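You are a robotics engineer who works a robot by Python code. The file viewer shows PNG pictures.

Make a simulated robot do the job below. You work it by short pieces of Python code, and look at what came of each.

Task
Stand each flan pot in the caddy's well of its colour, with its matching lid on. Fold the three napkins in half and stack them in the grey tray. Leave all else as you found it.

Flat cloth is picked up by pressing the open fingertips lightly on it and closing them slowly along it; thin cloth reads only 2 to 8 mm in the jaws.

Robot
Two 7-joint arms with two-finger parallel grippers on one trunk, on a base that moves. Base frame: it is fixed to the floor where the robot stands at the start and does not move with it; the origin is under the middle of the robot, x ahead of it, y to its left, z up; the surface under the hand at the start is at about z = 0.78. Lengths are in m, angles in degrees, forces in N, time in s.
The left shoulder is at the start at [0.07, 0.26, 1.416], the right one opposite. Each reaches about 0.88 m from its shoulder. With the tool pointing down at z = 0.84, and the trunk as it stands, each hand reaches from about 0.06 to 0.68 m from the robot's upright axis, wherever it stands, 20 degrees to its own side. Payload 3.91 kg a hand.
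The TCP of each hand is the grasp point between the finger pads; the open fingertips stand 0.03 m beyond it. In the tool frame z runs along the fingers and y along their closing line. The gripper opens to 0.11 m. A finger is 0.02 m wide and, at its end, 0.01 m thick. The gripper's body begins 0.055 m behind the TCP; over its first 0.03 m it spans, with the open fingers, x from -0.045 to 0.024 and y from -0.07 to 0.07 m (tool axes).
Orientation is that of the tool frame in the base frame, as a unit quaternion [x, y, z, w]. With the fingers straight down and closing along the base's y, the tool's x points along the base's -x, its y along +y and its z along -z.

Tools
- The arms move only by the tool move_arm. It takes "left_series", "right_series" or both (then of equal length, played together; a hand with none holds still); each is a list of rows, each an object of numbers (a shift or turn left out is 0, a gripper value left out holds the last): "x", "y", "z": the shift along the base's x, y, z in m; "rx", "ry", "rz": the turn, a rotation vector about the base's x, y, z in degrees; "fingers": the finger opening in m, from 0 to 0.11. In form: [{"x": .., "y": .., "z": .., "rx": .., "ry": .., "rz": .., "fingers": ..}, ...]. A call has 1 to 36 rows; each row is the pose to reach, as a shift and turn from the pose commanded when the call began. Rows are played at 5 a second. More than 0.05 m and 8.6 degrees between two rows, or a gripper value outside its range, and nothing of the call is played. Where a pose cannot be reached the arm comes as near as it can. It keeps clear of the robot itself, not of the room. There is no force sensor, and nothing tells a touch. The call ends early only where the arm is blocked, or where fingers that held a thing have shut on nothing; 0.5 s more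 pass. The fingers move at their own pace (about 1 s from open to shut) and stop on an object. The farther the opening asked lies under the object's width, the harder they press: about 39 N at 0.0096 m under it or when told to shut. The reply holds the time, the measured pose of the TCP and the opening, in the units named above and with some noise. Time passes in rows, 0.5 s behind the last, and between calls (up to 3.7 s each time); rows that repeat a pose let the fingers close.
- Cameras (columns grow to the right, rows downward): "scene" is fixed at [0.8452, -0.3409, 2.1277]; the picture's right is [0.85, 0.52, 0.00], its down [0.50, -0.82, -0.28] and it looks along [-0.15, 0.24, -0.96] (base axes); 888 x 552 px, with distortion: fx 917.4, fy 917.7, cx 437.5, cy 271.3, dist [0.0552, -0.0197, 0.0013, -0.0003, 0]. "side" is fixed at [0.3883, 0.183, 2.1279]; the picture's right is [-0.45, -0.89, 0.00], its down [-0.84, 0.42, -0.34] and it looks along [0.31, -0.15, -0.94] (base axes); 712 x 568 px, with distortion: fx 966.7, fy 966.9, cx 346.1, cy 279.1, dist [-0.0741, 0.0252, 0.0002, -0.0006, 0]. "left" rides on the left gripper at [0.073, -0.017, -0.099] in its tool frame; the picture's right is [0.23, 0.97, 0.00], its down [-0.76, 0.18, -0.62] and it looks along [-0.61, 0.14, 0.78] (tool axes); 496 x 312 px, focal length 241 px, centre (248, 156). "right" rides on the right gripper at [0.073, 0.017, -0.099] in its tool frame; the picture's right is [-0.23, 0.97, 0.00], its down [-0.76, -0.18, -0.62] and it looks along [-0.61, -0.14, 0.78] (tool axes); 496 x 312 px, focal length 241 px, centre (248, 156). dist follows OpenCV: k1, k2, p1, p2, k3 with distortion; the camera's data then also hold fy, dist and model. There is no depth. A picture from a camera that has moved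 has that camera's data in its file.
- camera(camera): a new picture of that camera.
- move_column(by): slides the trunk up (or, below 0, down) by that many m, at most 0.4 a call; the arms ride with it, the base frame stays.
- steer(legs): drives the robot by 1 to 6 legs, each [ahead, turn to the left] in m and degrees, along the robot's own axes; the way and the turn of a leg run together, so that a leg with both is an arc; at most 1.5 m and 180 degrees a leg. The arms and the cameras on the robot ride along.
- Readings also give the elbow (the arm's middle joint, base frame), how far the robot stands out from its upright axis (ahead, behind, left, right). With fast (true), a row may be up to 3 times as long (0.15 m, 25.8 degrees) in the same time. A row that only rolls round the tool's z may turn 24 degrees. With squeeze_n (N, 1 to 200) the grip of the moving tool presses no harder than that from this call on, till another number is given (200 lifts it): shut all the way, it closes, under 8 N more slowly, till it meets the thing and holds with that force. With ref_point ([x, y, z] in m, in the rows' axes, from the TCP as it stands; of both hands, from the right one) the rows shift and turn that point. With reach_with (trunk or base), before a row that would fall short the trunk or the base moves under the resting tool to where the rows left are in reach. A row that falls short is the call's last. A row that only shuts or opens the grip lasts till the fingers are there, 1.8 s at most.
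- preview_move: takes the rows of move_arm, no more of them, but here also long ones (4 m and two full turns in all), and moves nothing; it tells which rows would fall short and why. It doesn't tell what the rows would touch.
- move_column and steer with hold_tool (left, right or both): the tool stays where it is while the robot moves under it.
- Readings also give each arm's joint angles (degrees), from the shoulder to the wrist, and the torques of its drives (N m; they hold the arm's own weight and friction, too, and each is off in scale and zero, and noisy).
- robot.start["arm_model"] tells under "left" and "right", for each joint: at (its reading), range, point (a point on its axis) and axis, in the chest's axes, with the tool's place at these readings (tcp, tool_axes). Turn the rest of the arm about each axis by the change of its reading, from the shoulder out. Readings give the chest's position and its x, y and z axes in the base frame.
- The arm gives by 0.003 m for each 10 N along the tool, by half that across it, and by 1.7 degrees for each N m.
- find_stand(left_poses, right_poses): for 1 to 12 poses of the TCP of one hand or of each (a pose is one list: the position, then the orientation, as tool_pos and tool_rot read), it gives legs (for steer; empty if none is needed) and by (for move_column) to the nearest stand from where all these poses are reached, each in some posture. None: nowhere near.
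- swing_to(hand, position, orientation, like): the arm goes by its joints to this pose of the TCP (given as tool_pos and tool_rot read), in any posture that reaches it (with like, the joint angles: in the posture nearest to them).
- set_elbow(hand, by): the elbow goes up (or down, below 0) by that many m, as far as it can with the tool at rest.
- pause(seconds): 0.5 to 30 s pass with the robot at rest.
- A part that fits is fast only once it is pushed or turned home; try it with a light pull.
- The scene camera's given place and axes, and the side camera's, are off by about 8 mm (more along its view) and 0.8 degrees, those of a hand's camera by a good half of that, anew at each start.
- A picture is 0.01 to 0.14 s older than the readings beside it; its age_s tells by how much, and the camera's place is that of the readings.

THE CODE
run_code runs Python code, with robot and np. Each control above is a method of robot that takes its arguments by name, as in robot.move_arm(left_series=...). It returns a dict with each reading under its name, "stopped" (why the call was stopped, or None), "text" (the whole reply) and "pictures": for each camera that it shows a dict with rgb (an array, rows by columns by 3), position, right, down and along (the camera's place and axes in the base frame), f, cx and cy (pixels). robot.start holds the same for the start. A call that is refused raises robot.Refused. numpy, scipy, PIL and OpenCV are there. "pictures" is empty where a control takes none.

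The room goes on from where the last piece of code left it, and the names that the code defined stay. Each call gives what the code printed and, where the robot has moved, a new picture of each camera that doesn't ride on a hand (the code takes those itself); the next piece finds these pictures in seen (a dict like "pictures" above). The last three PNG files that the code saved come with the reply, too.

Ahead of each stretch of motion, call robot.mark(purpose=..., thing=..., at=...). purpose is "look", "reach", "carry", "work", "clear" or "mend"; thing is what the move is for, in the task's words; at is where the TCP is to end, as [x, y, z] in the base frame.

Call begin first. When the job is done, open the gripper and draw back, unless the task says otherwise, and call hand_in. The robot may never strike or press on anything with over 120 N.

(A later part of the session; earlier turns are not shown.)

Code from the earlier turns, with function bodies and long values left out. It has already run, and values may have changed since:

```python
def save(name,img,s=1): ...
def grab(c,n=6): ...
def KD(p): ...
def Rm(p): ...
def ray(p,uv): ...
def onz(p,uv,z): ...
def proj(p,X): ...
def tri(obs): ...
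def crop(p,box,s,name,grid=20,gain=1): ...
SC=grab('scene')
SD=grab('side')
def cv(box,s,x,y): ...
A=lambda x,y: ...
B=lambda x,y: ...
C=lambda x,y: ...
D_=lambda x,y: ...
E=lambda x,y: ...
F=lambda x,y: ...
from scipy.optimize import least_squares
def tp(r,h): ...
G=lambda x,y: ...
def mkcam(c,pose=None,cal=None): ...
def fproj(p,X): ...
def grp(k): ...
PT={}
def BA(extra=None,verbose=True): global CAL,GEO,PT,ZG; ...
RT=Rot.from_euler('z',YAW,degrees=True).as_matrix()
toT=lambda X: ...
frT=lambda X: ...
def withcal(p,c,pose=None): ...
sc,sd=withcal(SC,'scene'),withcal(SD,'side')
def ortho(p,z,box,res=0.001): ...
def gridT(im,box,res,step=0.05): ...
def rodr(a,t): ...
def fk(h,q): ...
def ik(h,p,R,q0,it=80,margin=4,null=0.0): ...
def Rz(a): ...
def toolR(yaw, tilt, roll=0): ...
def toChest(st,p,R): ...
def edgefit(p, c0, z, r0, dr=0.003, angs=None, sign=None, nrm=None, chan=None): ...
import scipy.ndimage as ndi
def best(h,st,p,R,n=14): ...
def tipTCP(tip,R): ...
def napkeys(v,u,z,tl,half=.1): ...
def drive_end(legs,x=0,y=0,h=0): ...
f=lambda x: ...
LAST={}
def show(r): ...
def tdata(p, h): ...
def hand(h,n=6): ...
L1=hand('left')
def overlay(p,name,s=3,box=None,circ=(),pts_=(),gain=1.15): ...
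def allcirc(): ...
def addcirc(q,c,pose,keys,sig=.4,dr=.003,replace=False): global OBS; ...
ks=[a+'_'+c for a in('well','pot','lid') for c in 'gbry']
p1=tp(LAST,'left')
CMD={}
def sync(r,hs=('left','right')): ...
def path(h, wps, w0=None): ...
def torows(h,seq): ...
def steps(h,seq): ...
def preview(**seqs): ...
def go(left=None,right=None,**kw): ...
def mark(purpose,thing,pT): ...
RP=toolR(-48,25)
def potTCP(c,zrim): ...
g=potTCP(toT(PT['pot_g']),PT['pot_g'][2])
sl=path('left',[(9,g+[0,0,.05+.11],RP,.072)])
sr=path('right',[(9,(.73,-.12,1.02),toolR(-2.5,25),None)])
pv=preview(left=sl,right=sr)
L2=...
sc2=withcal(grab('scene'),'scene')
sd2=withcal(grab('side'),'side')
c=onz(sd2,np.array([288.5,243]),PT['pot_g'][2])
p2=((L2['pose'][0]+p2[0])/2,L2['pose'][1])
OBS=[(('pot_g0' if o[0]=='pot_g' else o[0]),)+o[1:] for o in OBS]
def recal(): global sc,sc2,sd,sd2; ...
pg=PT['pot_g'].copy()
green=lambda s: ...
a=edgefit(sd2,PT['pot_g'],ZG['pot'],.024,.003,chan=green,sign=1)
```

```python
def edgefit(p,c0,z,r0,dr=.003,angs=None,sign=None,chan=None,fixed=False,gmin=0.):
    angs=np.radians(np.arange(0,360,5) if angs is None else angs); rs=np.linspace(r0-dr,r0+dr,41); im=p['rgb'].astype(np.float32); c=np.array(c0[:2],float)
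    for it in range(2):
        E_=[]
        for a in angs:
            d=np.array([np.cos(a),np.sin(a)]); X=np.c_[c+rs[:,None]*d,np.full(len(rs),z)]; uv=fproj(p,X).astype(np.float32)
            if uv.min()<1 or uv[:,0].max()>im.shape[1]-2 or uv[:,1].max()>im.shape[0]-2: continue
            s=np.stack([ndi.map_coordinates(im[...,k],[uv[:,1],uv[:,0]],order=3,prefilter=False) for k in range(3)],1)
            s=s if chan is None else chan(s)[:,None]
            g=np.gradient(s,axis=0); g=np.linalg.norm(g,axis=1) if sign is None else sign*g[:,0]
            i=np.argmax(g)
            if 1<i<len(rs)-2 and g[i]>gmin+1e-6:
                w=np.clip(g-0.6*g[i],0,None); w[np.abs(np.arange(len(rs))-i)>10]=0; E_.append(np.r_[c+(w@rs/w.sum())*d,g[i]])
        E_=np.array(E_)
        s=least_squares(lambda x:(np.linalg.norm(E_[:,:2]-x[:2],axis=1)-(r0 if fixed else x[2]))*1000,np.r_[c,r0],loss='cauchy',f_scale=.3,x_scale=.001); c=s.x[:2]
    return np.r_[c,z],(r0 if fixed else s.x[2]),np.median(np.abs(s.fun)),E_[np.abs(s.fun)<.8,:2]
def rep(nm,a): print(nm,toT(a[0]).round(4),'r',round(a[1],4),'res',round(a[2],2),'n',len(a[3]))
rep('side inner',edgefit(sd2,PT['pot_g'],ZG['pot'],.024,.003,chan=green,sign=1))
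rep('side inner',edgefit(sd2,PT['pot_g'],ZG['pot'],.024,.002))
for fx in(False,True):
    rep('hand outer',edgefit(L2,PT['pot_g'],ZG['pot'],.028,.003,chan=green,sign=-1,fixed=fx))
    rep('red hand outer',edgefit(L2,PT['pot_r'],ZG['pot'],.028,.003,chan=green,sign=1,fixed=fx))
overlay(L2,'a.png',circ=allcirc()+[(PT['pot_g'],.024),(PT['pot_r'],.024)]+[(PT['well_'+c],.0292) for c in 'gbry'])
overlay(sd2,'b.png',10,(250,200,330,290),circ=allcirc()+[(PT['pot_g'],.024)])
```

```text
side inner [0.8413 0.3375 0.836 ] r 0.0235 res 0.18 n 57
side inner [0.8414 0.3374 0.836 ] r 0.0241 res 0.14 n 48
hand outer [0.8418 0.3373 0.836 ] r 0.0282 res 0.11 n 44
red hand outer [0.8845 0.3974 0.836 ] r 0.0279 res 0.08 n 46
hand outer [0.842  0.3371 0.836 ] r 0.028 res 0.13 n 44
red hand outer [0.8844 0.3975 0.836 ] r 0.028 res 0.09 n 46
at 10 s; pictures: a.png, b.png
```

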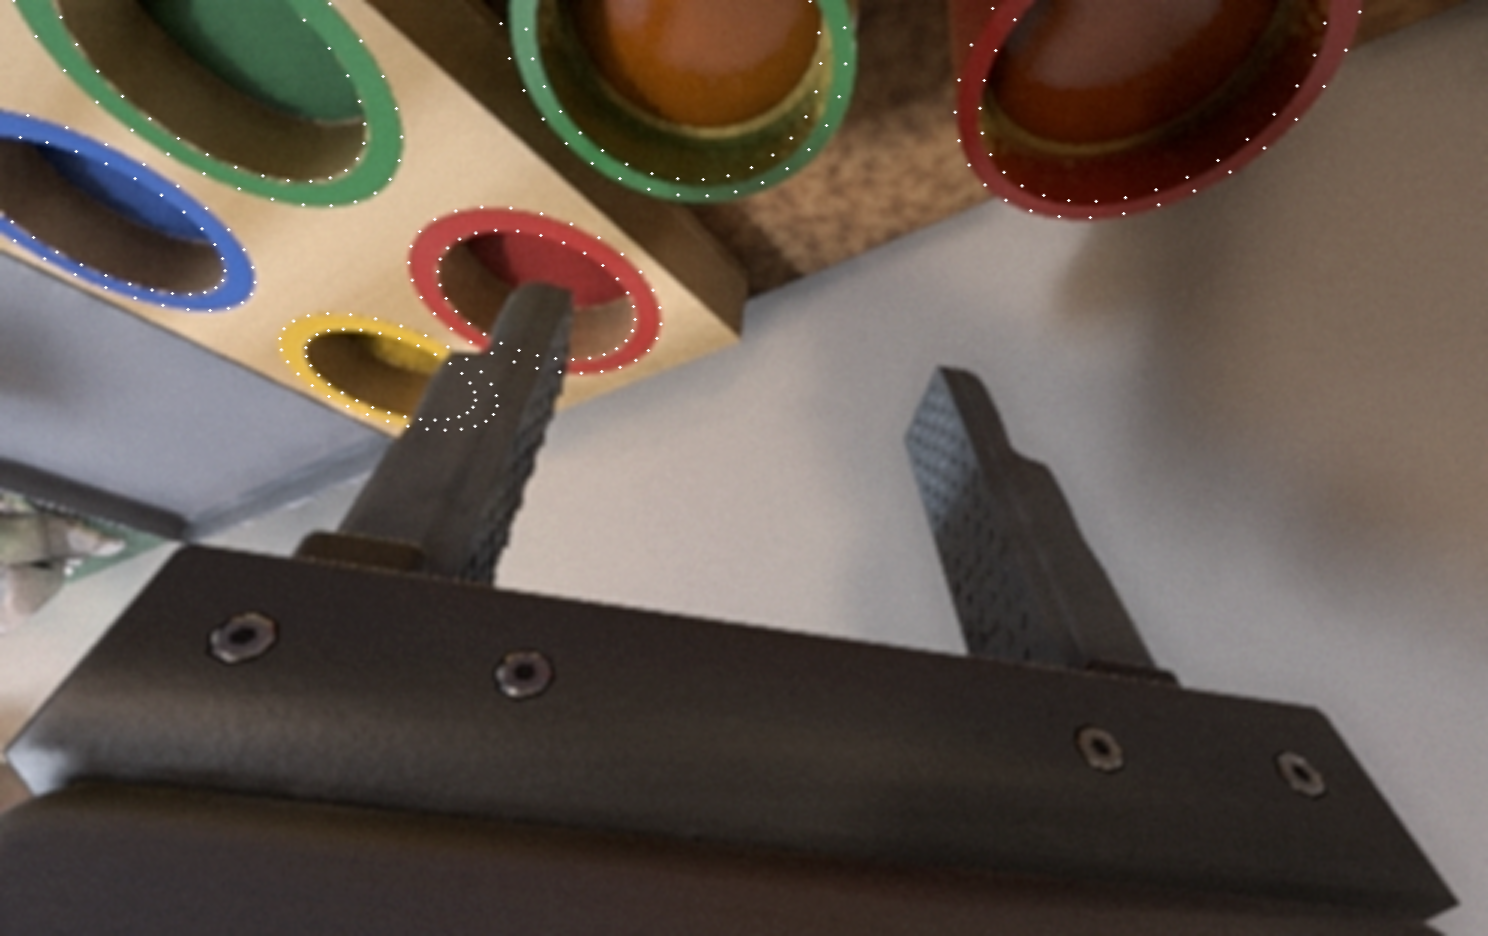

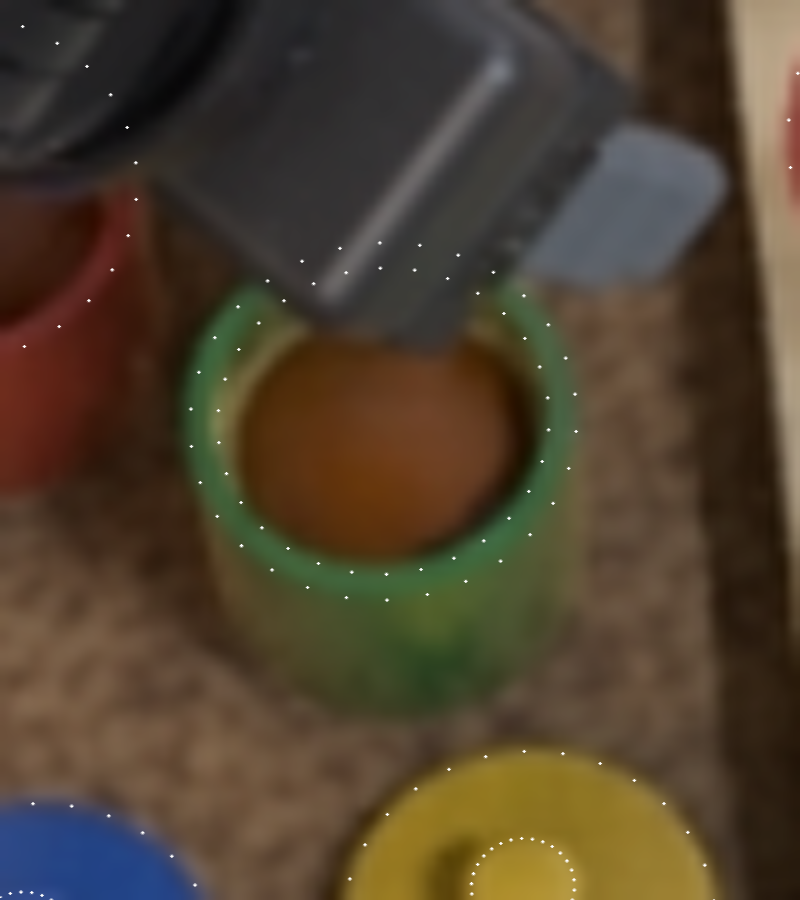

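```python
PT['pot_g']=frT([.8416,.3373,.836])
L1.update(mkcam('left',p1))
# depth of the wells
for q,nm in((L1,'L1'),(L2,'L2'),(sd,'side')):
    for k in('well_g','well_b'):
        d=PT[k][:2]-q['position'][:2]; a0=np.degrees(np.arctan2(d[1],d[0])); res_=[]
        for z in np.arange(.776,.794,.0005):
            a=np.radians(a0+np.arange(-25,26,5)); vals=[]
            for rr in(.0284,.030):
                uv=fproj(q,np.c_[PT[k][:2]+rr*np.c_[np.cos(a),np.sin(a)],np.full(len(a),z)])
                vals.append(ndi.map_coordinates(q['rgb'][...,0].astype(float)-q['rgb'][...,1 if k[-1]=='g' else 2],[uv[:,1],uv[:,0]],order=1).mean())
            res_.append((vals[1]-vals[0],z))
        print(nm,k,'floor z',round(max(res_)[1],4))
def potTCP(c,zrim,R=RP): return np.array([c[0],c[1],zrim-.011])+R[:,2]*(.011-.03)
RG=toolR(-85,25); g=potTCP(toT(PT['pot_g']),.836,RG)
s=path('left',[(7,g+[0,0,.036],RG,.070),(4,g,None,None)]); s+= [(g,RG,0.0)]
pv=preview(left=s+path('left',[(1,potTCP(toT(PT['well_g']),.89,RG),RG,0),(1,potTCP(toT(PT['well_g']),.84,RG),RG,0)]))
if 'short' not in pv['text']:
    mark('reach','green flan pot',g); go(s,squeeze_n=16)
    L3=hand('left'); overlay(L3,'a.png',circ=allcirc()+[(PT['pot_g'],.024)])
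    rep('hand outer',edgefit(L3,PT['pot_g'],ZG['pot'],.028,.003,chan=green,sign=-1))
    rep('hand inner',edgefit(L3,PT['pot_g'],ZG['pot'],.024,.002))
```

```text
L1 well_g floor z 0.7855
L1 well_b floor z 0.787
L2 well_g floor z 0.787
L2 well_b floor z 0.7875
side well_g floor z 0.785
side well_b floor z 0.7855
steps {'left': (np.float64(0.1226), np.float64(7.8))}
every row is in reach
left off mm [ 0.3 -0.1 -0.8] deg [0.16 0.18 0.23]
left T [0.8412 0.3452 0.8414] z-axis [ 0.036 -0.418 -0.908] w 0.0554 q [78.6, 24.5, -120.3, 62.4, -33.8, 21.1, 55.2] elbow [0.65 0.54 1.22]
right T [ 0.7298 -0.1202  0.9105] z-axis [ 0.423 -0.016 -0.906] w 0.11 q [10.7, -0.7, 1.4, 112.5, -1.0, -98.2, -0.5] elbow [ 0.37 -0.1   0.94]
t 13.8 chest [0.2144 0.1652 1.3049] head -2.5
hand outer [0.8429 0.3367 0.836 ] r 0.0281 res 0.2 n 61
hand inner [0.8428 0.3367 0.836 ] r 0.0241 res 0.11 n 70
at 14 s; pictures: scene, side, a.png
```

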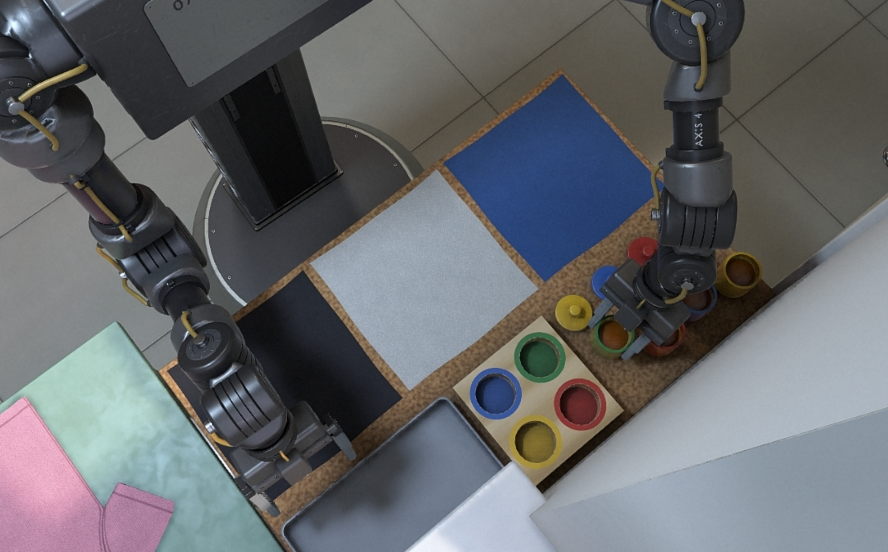

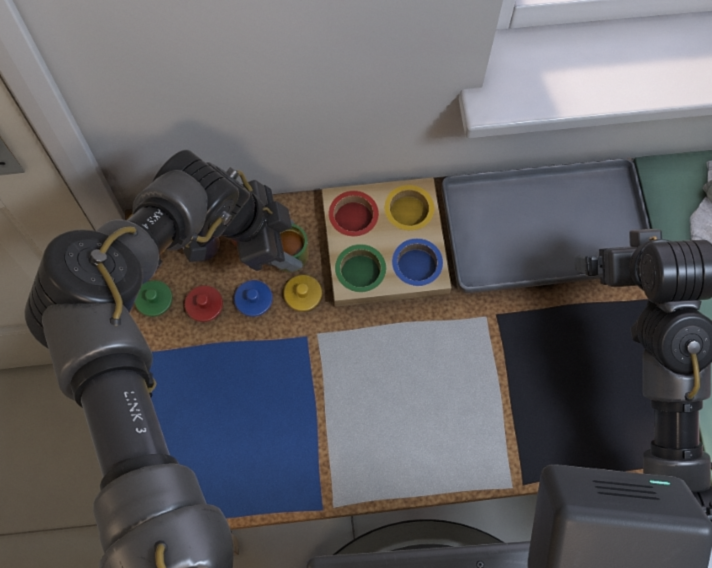

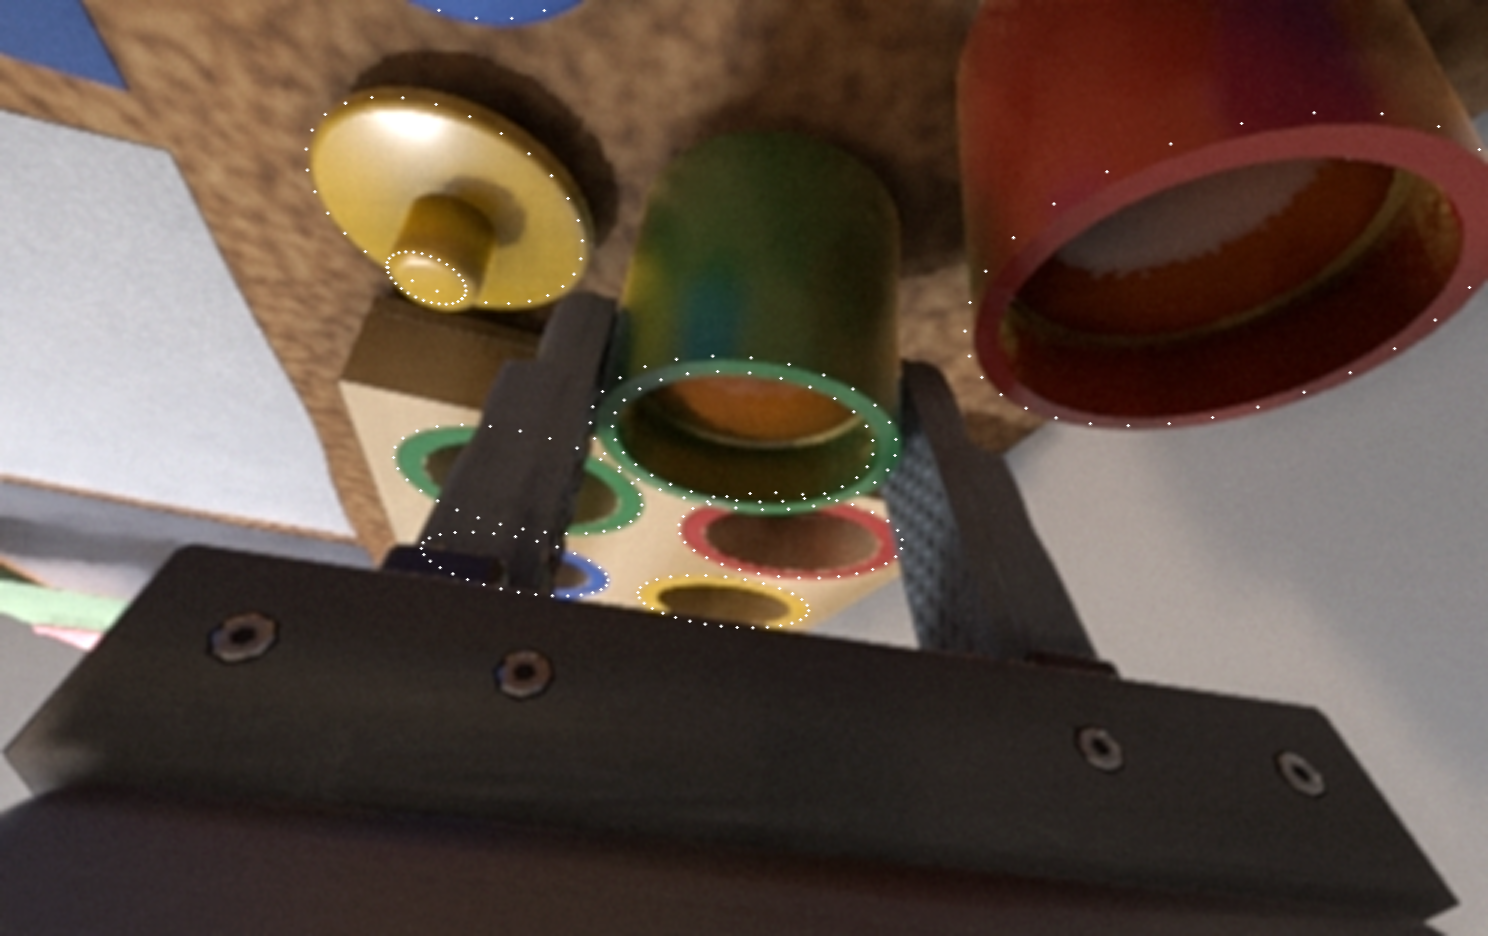

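```python
def rimfit(k,cT,z,h=None,nm=''):
    q=withcal(grab('scene',5),'scene'); c=frT([cT[0],cT[1],z])
    a=edgefit(q,c,z,.0241,.002,fixed=True,gmin=.4); b=edgefit(q,c,z,.0281,.002,fixed=True,gmin=.4)
    rep(nm+'scene inner',a); rep(nm+'scene outer',b)
    if h is not None:
        rep(nm+'hand inner',edgefit(h,c,z,.0241,.002,fixed=True))
    return q,a
q,a=rimfit('pot_g',toT(PT['pot_g']),.836)
HP=.0575; ZC=ZG['cad']; ZFLOOR=.786
off=CMD['left'][0]-np.r_[toT(PT['pot_g'])[:2],.836]
w=toT(PT['well_g']); hov=np.r_[w[:2],ZC+.005+HP]+off; p0=CMD['left'][0]
mark('carry','green flan pot',np.r_[w[:2],ZFLOOR+HP]+off)
go(path('left',[(4,p0+[-.002,-.003,.046],None,0),(6,hov+[0,0,.008],None,0),(2,hov,None,0)]))
L4=hand('left'); q,a=rimfit('pot_g',w,ZC+.005+HP,L4); print('well',w)
cc=frT(np.r_[w[:2],ZC+.005+HP])
overlay(L4,'a.png',circ=[(PT['well_g'],.0372),(PT['well_g'],.0292),(cc,.0281),(cc,.0241),(cc-[0,0,HP],.027)])
overlay(q,'b.png',8,(490,300,620,410),circ=[(PT['well_g'],.0372),(cc,.0281),(cc,.0241)])
```

```text
scene inner [0.8413 0.3374 0.836 ] r 0.0241 res 0.23 n 46
scene outer [0.8414 0.3373 0.836 ] r 0.0281 res 0.23 n 44
left off mm [ 0.  -0.2 -1.8] deg [0.18 0.17 0.16]
left T [0.7975 0.244  0.8771] z-axis [ 0.035 -0.418 -0.908] w 0.0554 q [81.1, 20.8, -115.2, 77.9, -37.9, 7.6, 67.2] elbow [0.66 0.51 1.24]
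right T [ 0.7303 -0.12    0.9102] z-axis [ 0.423 -0.016 -0.906] w 0.11 q [10.7, -0.7, 1.4, 112.4, -1.0, -98.0, -0.4] elbow [ 0.37 -0.1   0.94]
t 16.6 chest [0.2147 0.1652 1.3057] head -2.5
scene inner [0.7979 0.2359 0.8727] r 0.0241 res 0.22 n 45
scene outer [0.7979 0.2359 0.8727] r 0.0281 res 0.29 n 29
hand inner [0.7985 0.2371 0.8727] r 0.0241 res 0.24 n 68
well [0.79812361 0.23618343 0.81019725]
at 17 s; pictures: scene, side, a.png, b.png
```

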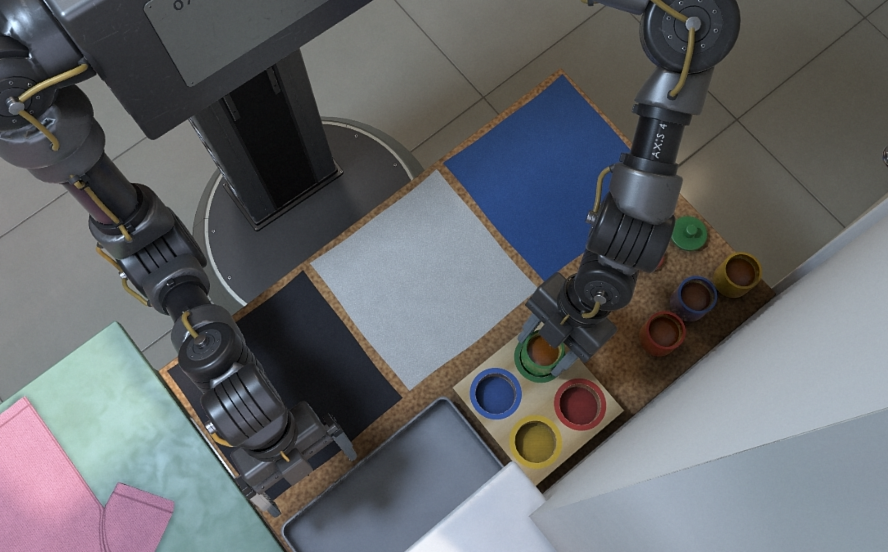

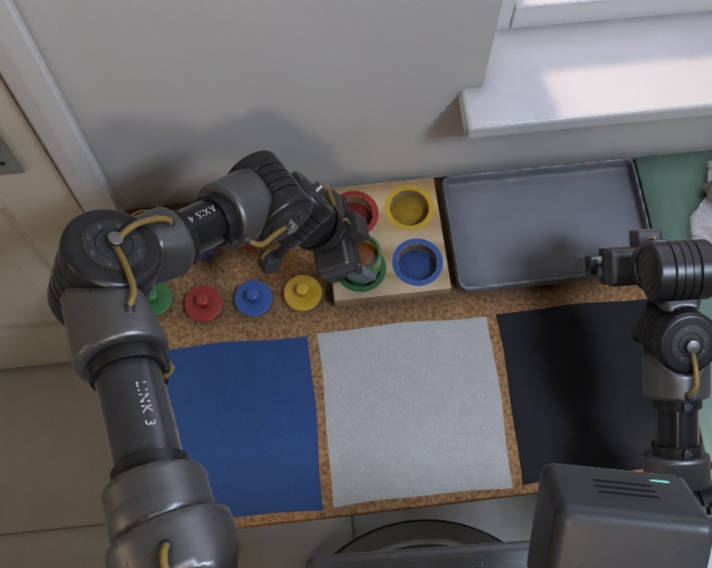

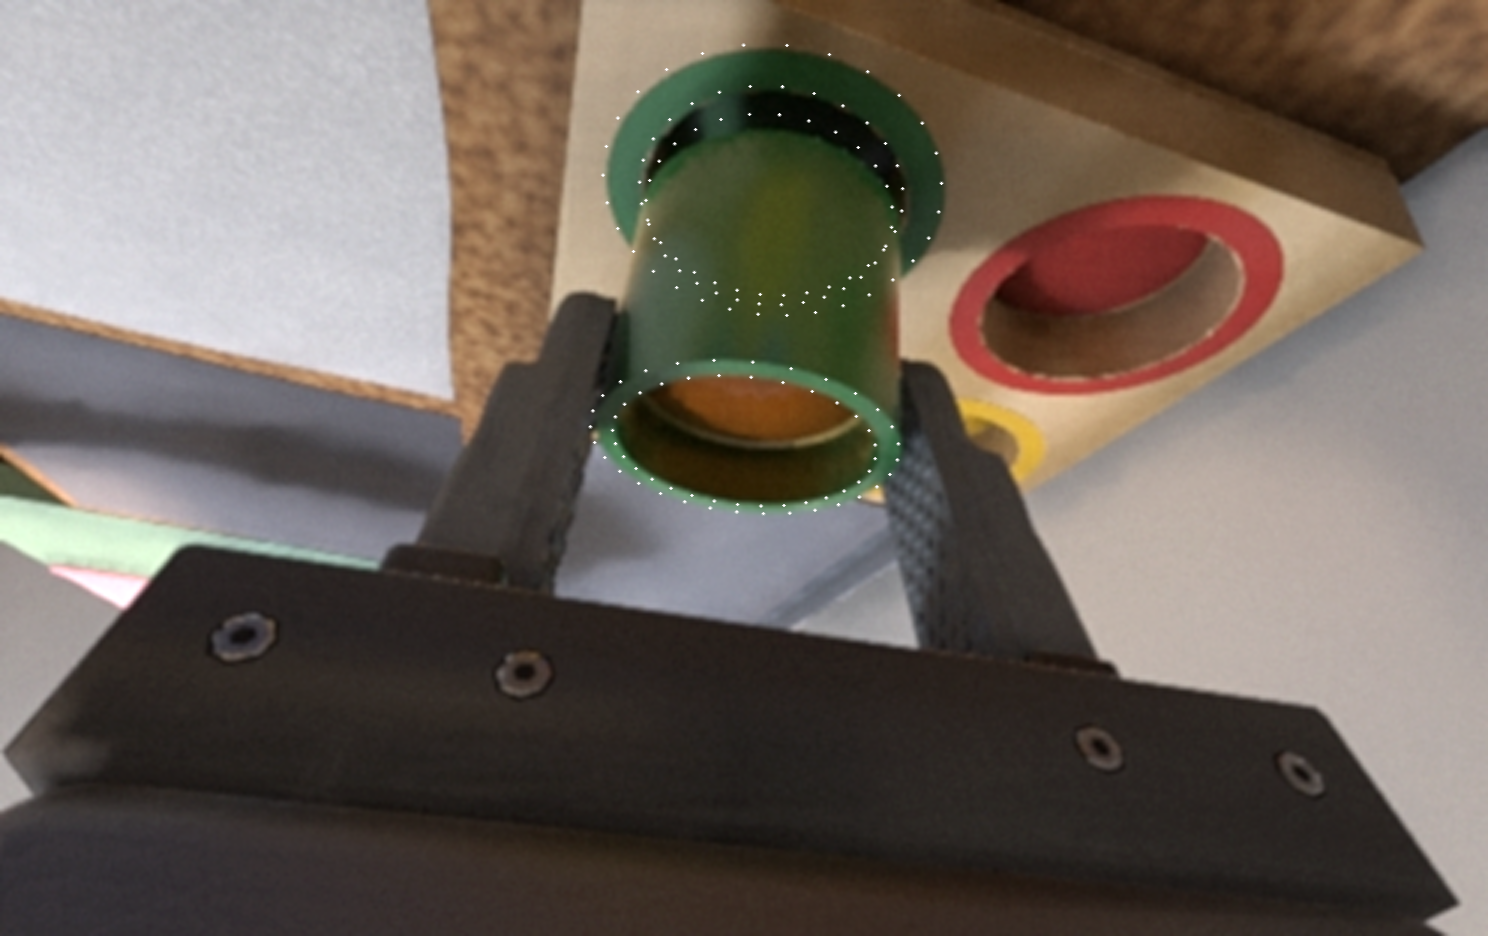

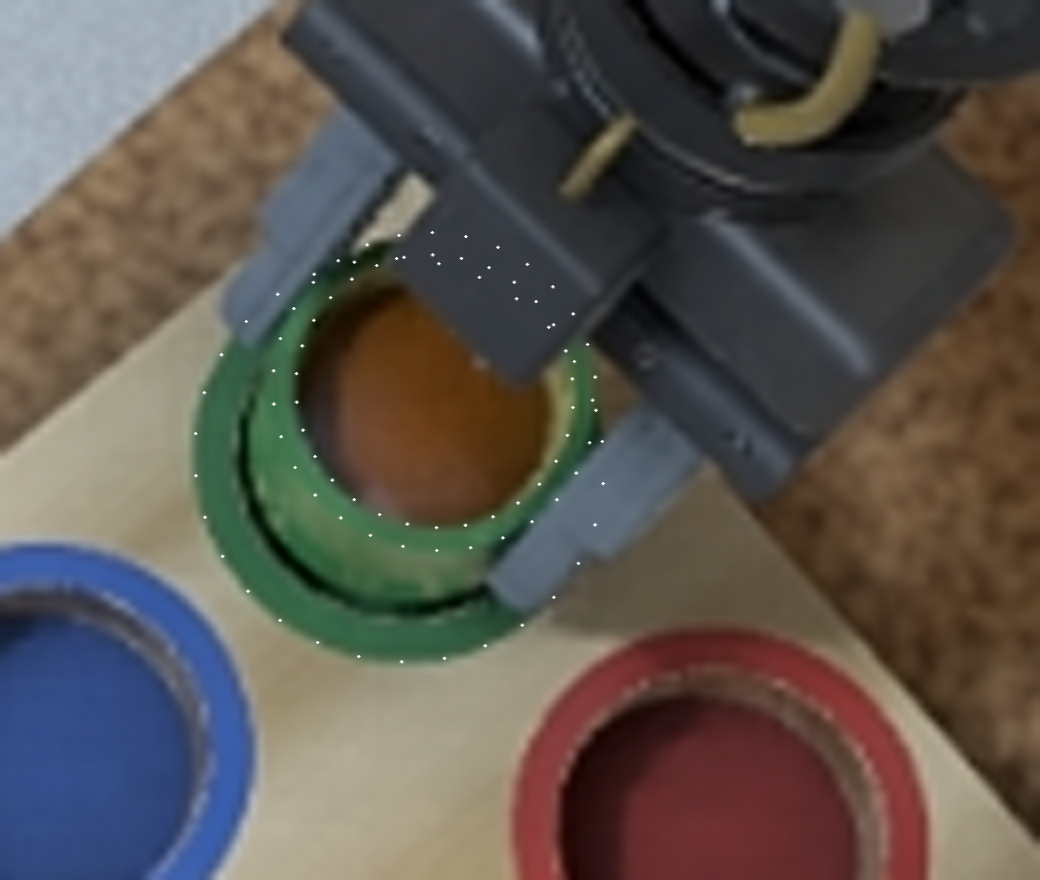

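```python
dn=np.r_[w[:2],ZFLOOR+HP]+off+[0.0002,0.0002,0]
s=path('left',[(5,dn,None,0)]); go(s)
g=potTCP(toT(PT['pot_r']),.836)
mark('clear','green flan pot',dn+[0,0,.04])
go([(dn,RG,.070)])
mark('reach','red flan pot',g)
s=path('left',[(3,dn+[0,0.002,.038],None,.070),(9,g+[0,0,.040],RP,.070)])
print(steps('left',s)); go(s)
L5=hand('left'); 
def look(name='b.png',box=(440,200,780,490),s=3.5,circ=None):
    q=withcal(grab('scene',5),'scene'); overlay(q,name,s,box,circ=circ if circ is not None else allcirc()); return q
PT['pot_g']=np.r_[PT['well_g'][:2],ZFLOOR+HP]
overlay(L5,'a.png',circ=allcirc()); q=look()
rep('green in well',edgefit(q,PT['pot_g'],PT['pot_g'][2],.0241,.002))
rep('red hand',edgefit(L5,PT['pot_r'],.836,.0241,.002)); print(toT(PT['pot_r']))
```

```text
left off mm [ 0.2 -0.1 -0.3] deg [0.16 0.18 0.23]
left T [0.7979 0.2443 0.8494] z-axis [ 0.036 -0.418 -0.908] w 0.0554 q [77.9, 19.5, -115.7, 73.8, -36.2, 8.0, 64.7] elbow [0.65 0.51 1.22]
right T [ 0.7301 -0.12    0.9103] z-axis [ 0.423 -0.016 -0.906] w 0.11 q [10.7, -0.7, 1.4, 112.3, -1.0, -98.0, -0.4] elbow [ 0.37 -0.1   0.94]
t 18.1 chest [0.2144 0.1651 1.3058] head -2.5
left off mm [ 0.5 -0.1 -1.8] deg [0.18 0.17 0.16]
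left T [0.7981 0.2443 0.8479] z-axis [ 0.035 -0.418 -0.908] w 0.0704 q [77.8, 19.4, -115.7, 73.6, -36.2, 8.0, 64.7] elbow [0.65 0.51 1.21]
right T [ 0.7302 -0.1199  0.9101] z-axis [ 0.423 -0.016 -0.906] w 0.11 q [10.7, -0.7, 1.4, 112.4, -1.0, -98.0, -0.4] elbow [ 0.37 -0.1   0.94]
t 19.1 chest [0.2147 0.1652 1.3057] head -2.5
(np.float64(0.0291), np.float64(6.1))
left off mm [-0.1 -0.  -1.2] deg [ 0.07 -0.21  0.01]
left T [0.8782 0.4034 0.881 ] z-axis [ 0.286 -0.313 -0.906] w 0.0704 q [79.5, 34.1, -111.0, 71.3, -36.8, 2.6, 84.0] elbow [0.62 0.6  1.23]
right T [ 0.7301 -0.1199  0.9103] z-axis [ 0.423 -0.016 -0.906] w 0.11 q [10.8, -0.7, 1.4, 112.5, -1.0, -98.3, -0.4] elbow [ 0.37 -0.1   0.94]
t 22.0 chest [0.2145 0.1652 1.3044] head -2.5
green in well [0.798  0.2367 0.8435] r 0.0242 res 0.12 n 59
red hand [0.885  0.3968 0.836 ] r 0.0242 res 0.08 n 64
[0.88368668 0.39742279 0.83604538]
at 22 s; pictures: scene, side, a.png, b.png
```

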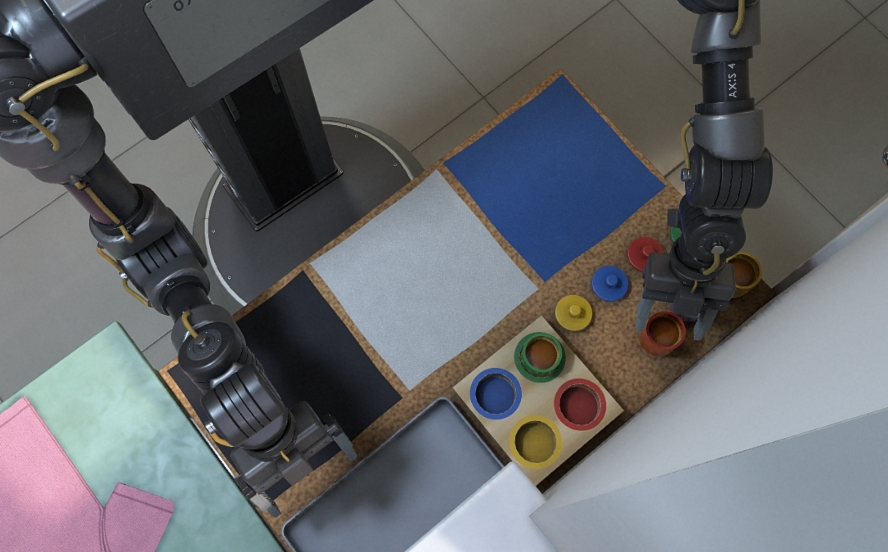

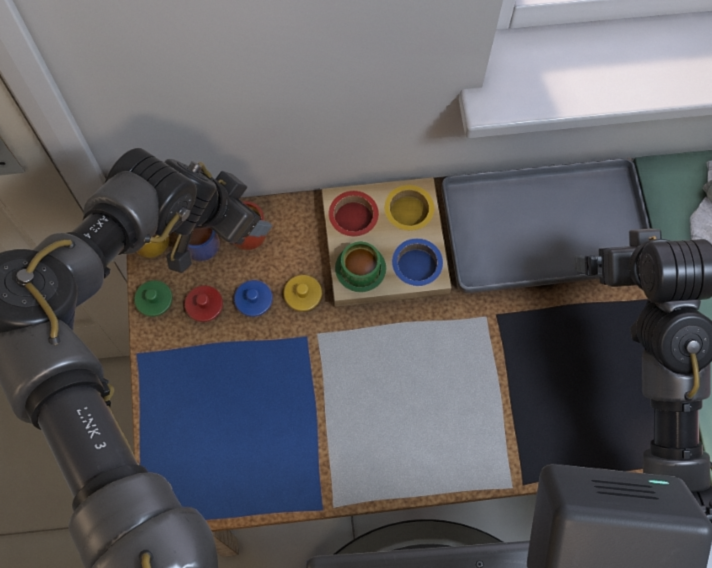

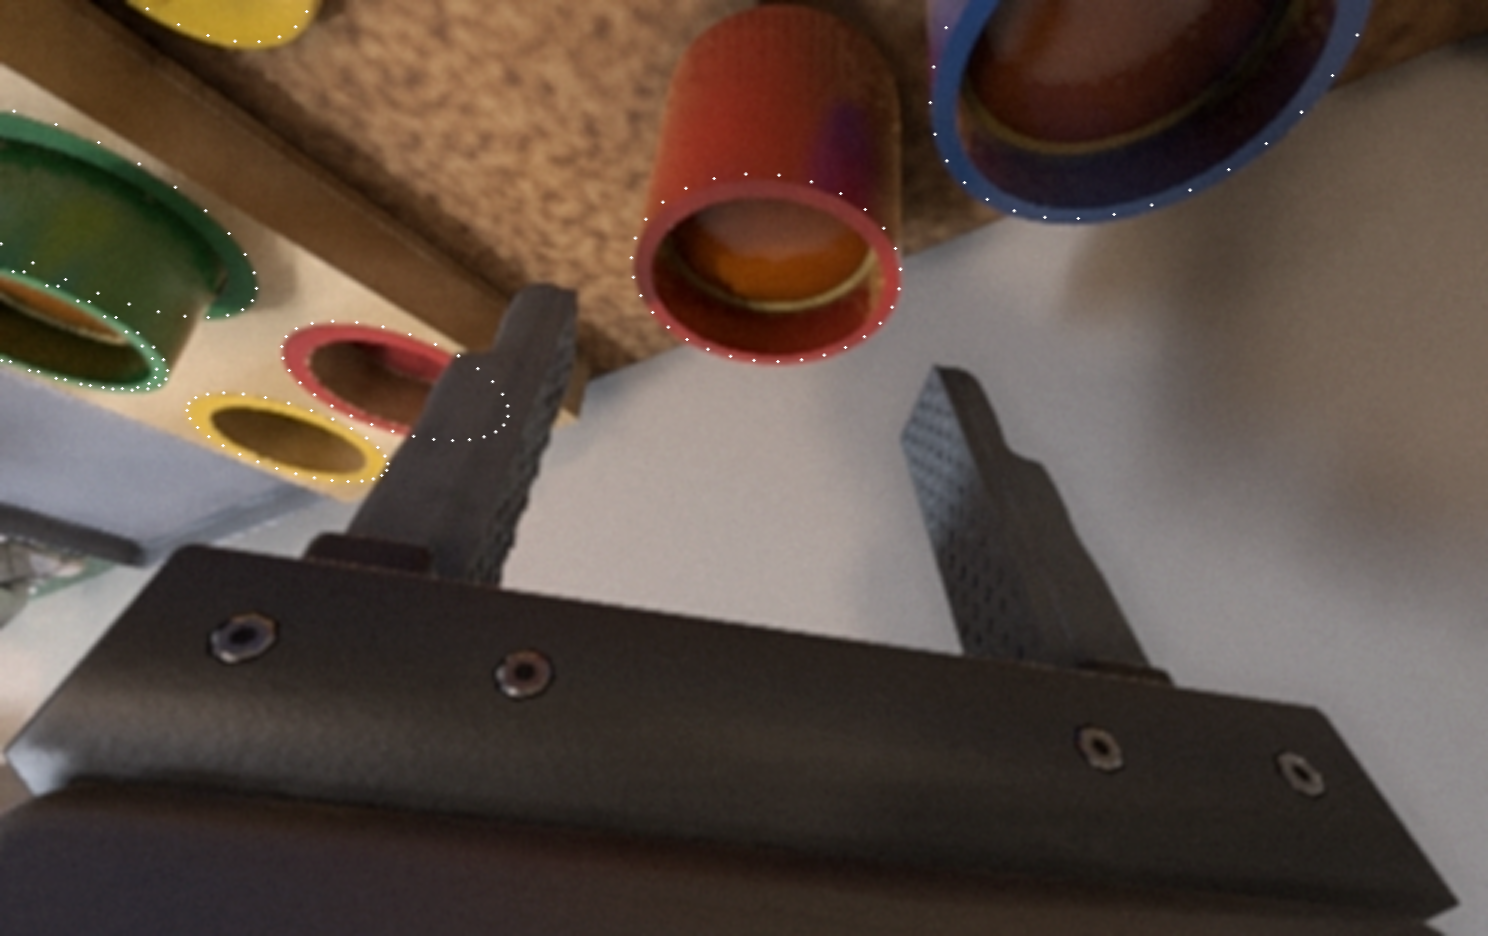

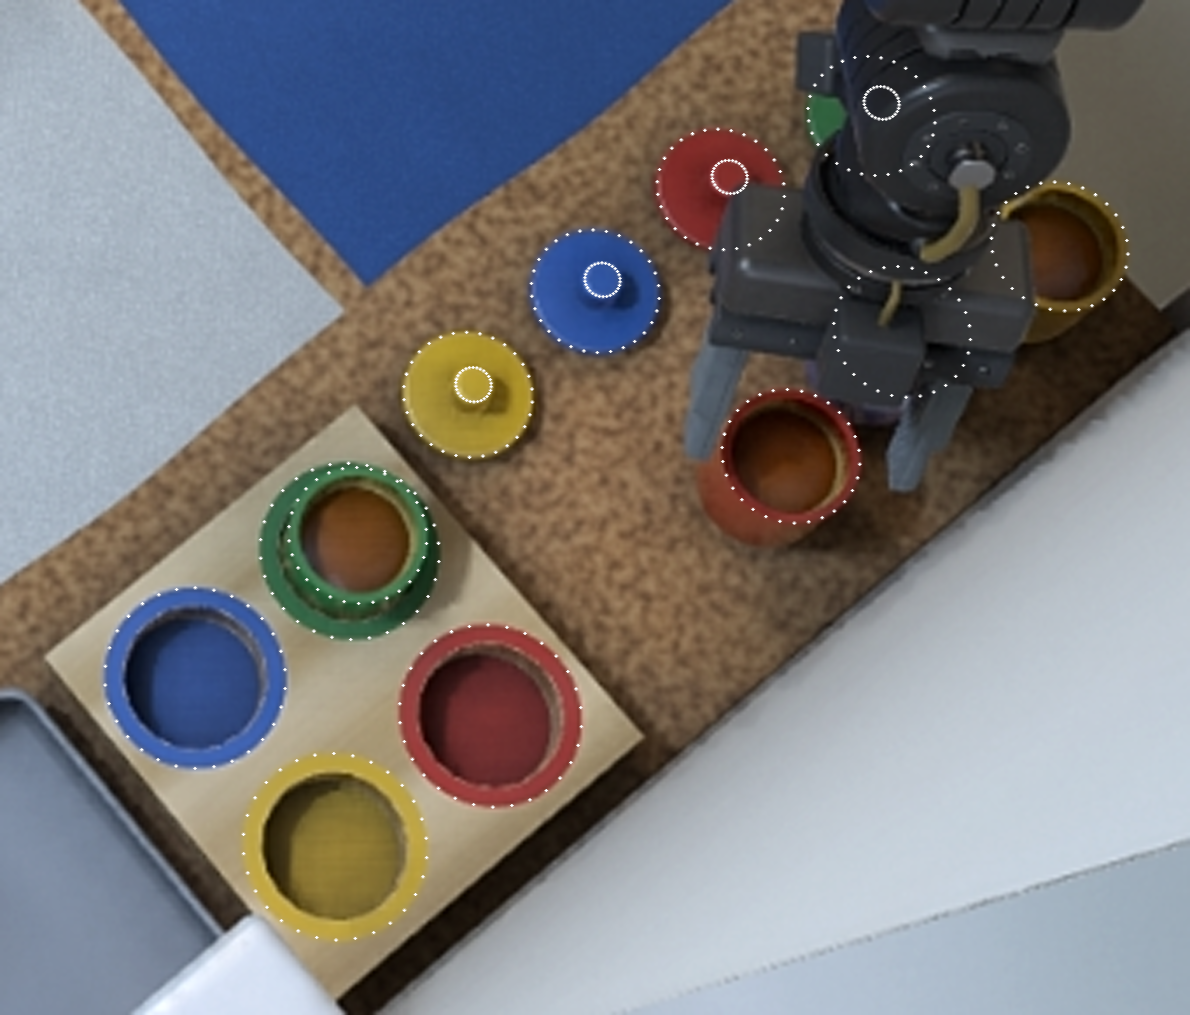

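```python
ZFLOOR=.7872
NAME=dict(g='green',r='red',b='blue',y='yellow')
def pot_to_hover(c,via):
    global off,w,g
    k='pot_'+c; pc=toT(PT[k]); g=potTCP(pc,.836); nm=NAME[c]+' flan pot'
    mark('reach',nm,g); go(path('left',[(4,g,RP,None)])+[(g,RP,0.)],squeeze_n=16)
    assert .052<LAST['left_gripper_width']<.058
    off=g-np.r_[pc[:2],.836]; w=toT(PT['well_'+c]); hov=np.r_[w[:2],ZC+.005+HP]+off
    mark('carry',nm,np.r_[w[:2],ZFLOOR+HP]+off)
    s=path('left',via(g,hov)); print(steps('left',s)); go(s)
    H=hand('left'); z=ZC+.004+HP; q,a=rimfit(k,w,z,H); print('well',w.round(4))
    cc=frT(np.r_[w[:2],z]); W=PT['well_'+c]
    overlay(H,'a.png',2,circ=[(W,.0372),(W,.0292),(cc,.0281),(cc,.0241),(cc-[0,0,HP],.027)])
    uv=fproj(q,W)[0].astype(int); overlay(q,'b.png',7,(uv[0]-55,uv[1]-55,uv[0]+65,uv[1]+45),circ=[(W,.0372),(cc,.0281),(cc,.0241)])
    return toT(a[0])
rim=pot_to_hover('r',lambda g,hov:[(4,g+[0,-.01,.044],None,0),(7,hov+[0,0,.007],None,0),(2,hov,None,0)])
```

```text
left off mm [ 0.3 -0.1 -1.6] deg [ 0.1 -0.1 -0. ]
left T [0.8786 0.4033 0.8406] z-axis [ 0.284 -0.313 -0.906] w 0.0552 q [74.8, 31.6, -111.0, 65.2, -33.7, 3.7, 81.2] elbow [0.62 0.58 1.2 ]
right T [ 0.7303 -0.1197  0.9104] z-axis [ 0.423 -0.016 -0.906] w 0.11 q [10.8, -0.7, 1.4, 112.5, -1.0, -98.3, -0.4] elbow [ 0.37 -0.1   0.94]
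t 24.9 chest [0.2146 0.1655 1.3044] head -2.5
(np.float64(0.0311), np.float64(0.0))
left off mm [ 0.3  0.  -0. ] deg [ 0.1  -0.07  0.06]
left T [0.881  0.2424 0.8789] z-axis [ 0.284 -0.312 -0.906] w 0.0552 q [77.8, 16.1, -107.7, 65.3, -41.1, -4.2, 93.7] elbow [0.66 0.48 1.22]
right T [ 0.7302 -0.12    0.9102] z-axis [ 0.423 -0.016 -0.906] w 0.11 q [10.8, -0.7, 1.4, 112.5, -1.0, -98.3, -0.4] elbow [ 0.37 -0.1   0.94]
t 28.0 chest [0.2146 0.165  1.3043] head -2.5
scene inner [0.8857 0.2363 0.8717] r 0.0241 res 0.3 n 31
scene outer [0.8856 0.2367 0.8717] r 0.0281 res 0.36 n 42
hand inner [0.8863 0.2354 0.8717] r 0.0241 res 0.7 n 26
well [0.886  0.2365 0.8102]
at 28 s; pictures: scene, side, a.png, b.png
```

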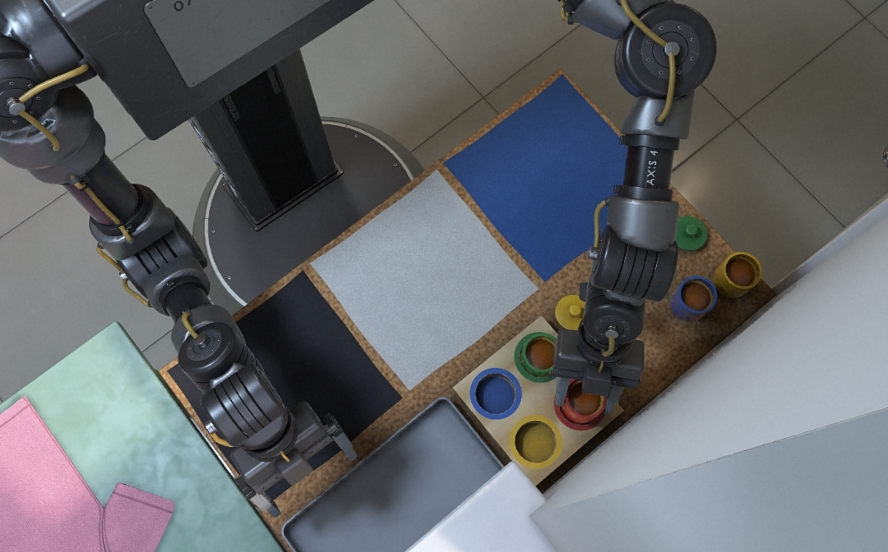

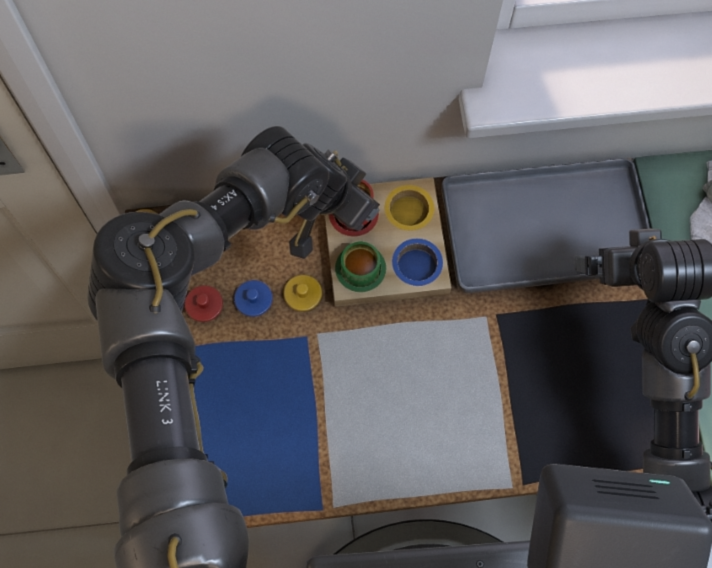

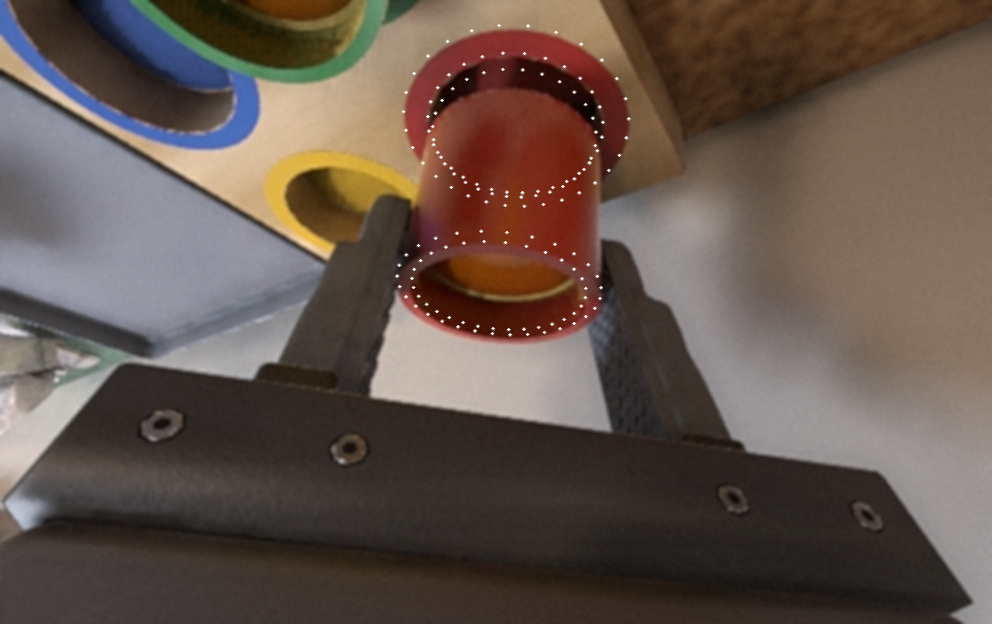

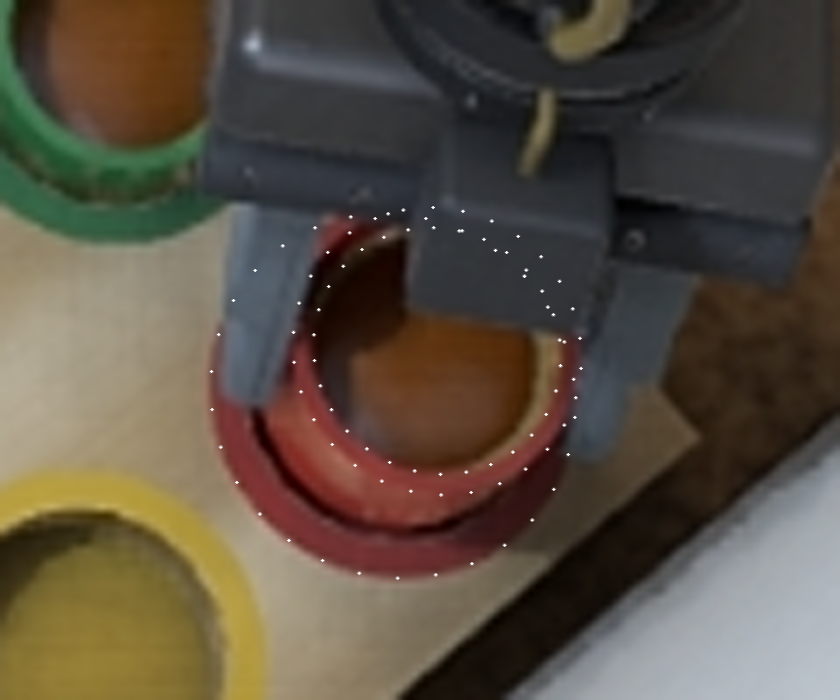

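```python
def pot_down(c,corr=(0,0)):
    global dn
    nm=NAME[c]+' flan pot'
    dn=np.r_[w[:2]+corr,ZFLOOR+HP-.001]+off
    go(path('left',[(5,dn,None,0)]))
    assert toT(LAST['left_tool_pos'])[2]-dn[2]<.003
    PT['pot_'+c]=np.r_[PT['well_'+c][:2],ZFLOOR+HP]
    mark('clear',nm,dn+[0,0,.04])
def pot_above(c,n):
    g=potTCP(toT(PT['pot_'+c]),.836)
    go([(dn,RP,.070)]+path('left',[(3,dn+[0,0.002,.040],None,.070)],w0=.07)) if False else None
    s=[(dn,RP,.070)]+path('left',[(3,dn+[0,0.002,.040],None,.070),(n,g+[0,0,.040],RP,.070)],w0=.07)
    mark('reach',NAME[c]+' flan pot',g); print(steps('left',s)); go(s)
    H=hand('left'); overlay(H,'a.png',2,circ=allcirc()); q=look(s=3)
    rep('hand',edgefit(H,PT['pot_'+c],.836,.0241,.002)); print(toT(PT['pot_'+c])); return q
pot_down('r',(.0003,0))
go([(dn,RP,.070)])
g=potTCP(toT(PT['pot_y']),.836); mark('reach','yellow flan pot',g)
s=path('left',[(3,dn+[0,0.002,.040],None,.070),(11,g+[0,0,.040],RP,.070)]); print(steps('left',s)); go(s)
H=hand('left'); overlay(H,'a.png',2,circ=allcirc()); q=look(s=3)
rep('hand',edgefit(H,PT['pot_y'],.836,.0241,.002)); print(toT(PT['pot_y'])); rep('red in well',edgefit(q,PT['pot_r'],PT['pot_r'][2],.0241,.002))
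```

```text
left off mm [ 0.3 -0.4 -1. ] deg [ 0.1 -0.1 -0. ]
left T [0.8813 0.242  0.8489] z-axis [ 0.284 -0.313 -0.906] w 0.0552 q [75.4, 14.1, -110.2, 60.8, -37.5, -2.7, 92.5] elbow [0.66 0.47 1.2 ]
right T [ 0.7303 -0.12    0.9103] z-axis [ 0.423 -0.016 -0.906] w 0.11 q [10.8, -0.7, 1.4, 112.5, -1.0, -98.3, -0.4] elbow [ 0.37 -0.1   0.94]
t 29.4 chest [0.2147 0.1652 1.3041] head -2.5
left off mm [-0.2  0.  -1.4] deg [0.13 0.03 0.05]
left T [0.8808 0.2425 0.8485] z-axis [ 0.283 -0.312 -0.907] w 0.07 q [75.3, 14.2, -110.2, 60.9, -37.5, -2.7, 92.5] elbow [0.66 0.47 1.2 ]
right T [ 0.7301 -0.1199  0.9103] z-axis [ 0.423 -0.016 -0.906] w 0.11 q [10.8, -0.7, 1.4, 112.5, -1.0, -98.3, -0.4] elbow [ 0.37 -0.1   0.94]
t 30.7 chest [0.2144 0.1652 1.3041] head -2.5
(np.float64(0.0414), np.float64(0.0))
left off mm [ 0.4 -0.5 -0.6] deg [ 0.1 -0.1 -0. ]
left T [0.8827 0.5505 0.8816] z-axis [ 0.284 -0.313 -0.906] w 0.07 q [79.4, 43.0, -113.5, 59.7, -35.6, 17.6, 70.3] elbow [0.59 0.65 1.24]
right T [ 0.7301 -0.1198  0.9104] z-axis [ 0.423 -0.016 -0.906] w 0.11 q [10.8, -0.7, 1.4, 112.6, -1.0, -98.4, -0.4] elbow [ 0.37 -0.1   0.94]
t 34.4 chest [0.2145 0.1654 1.304 ] head -2.5
hand [0.8892 0.5444 0.836 ] r 0.0242 res 0.07 n 71
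[0.88767306 0.54504676 0.83604538]
red in well [0.8858 0.2361 0.8447] r 0.0242 res 0.12 n 58
at 34 s; pictures: scene, side, a.png, b.png
```

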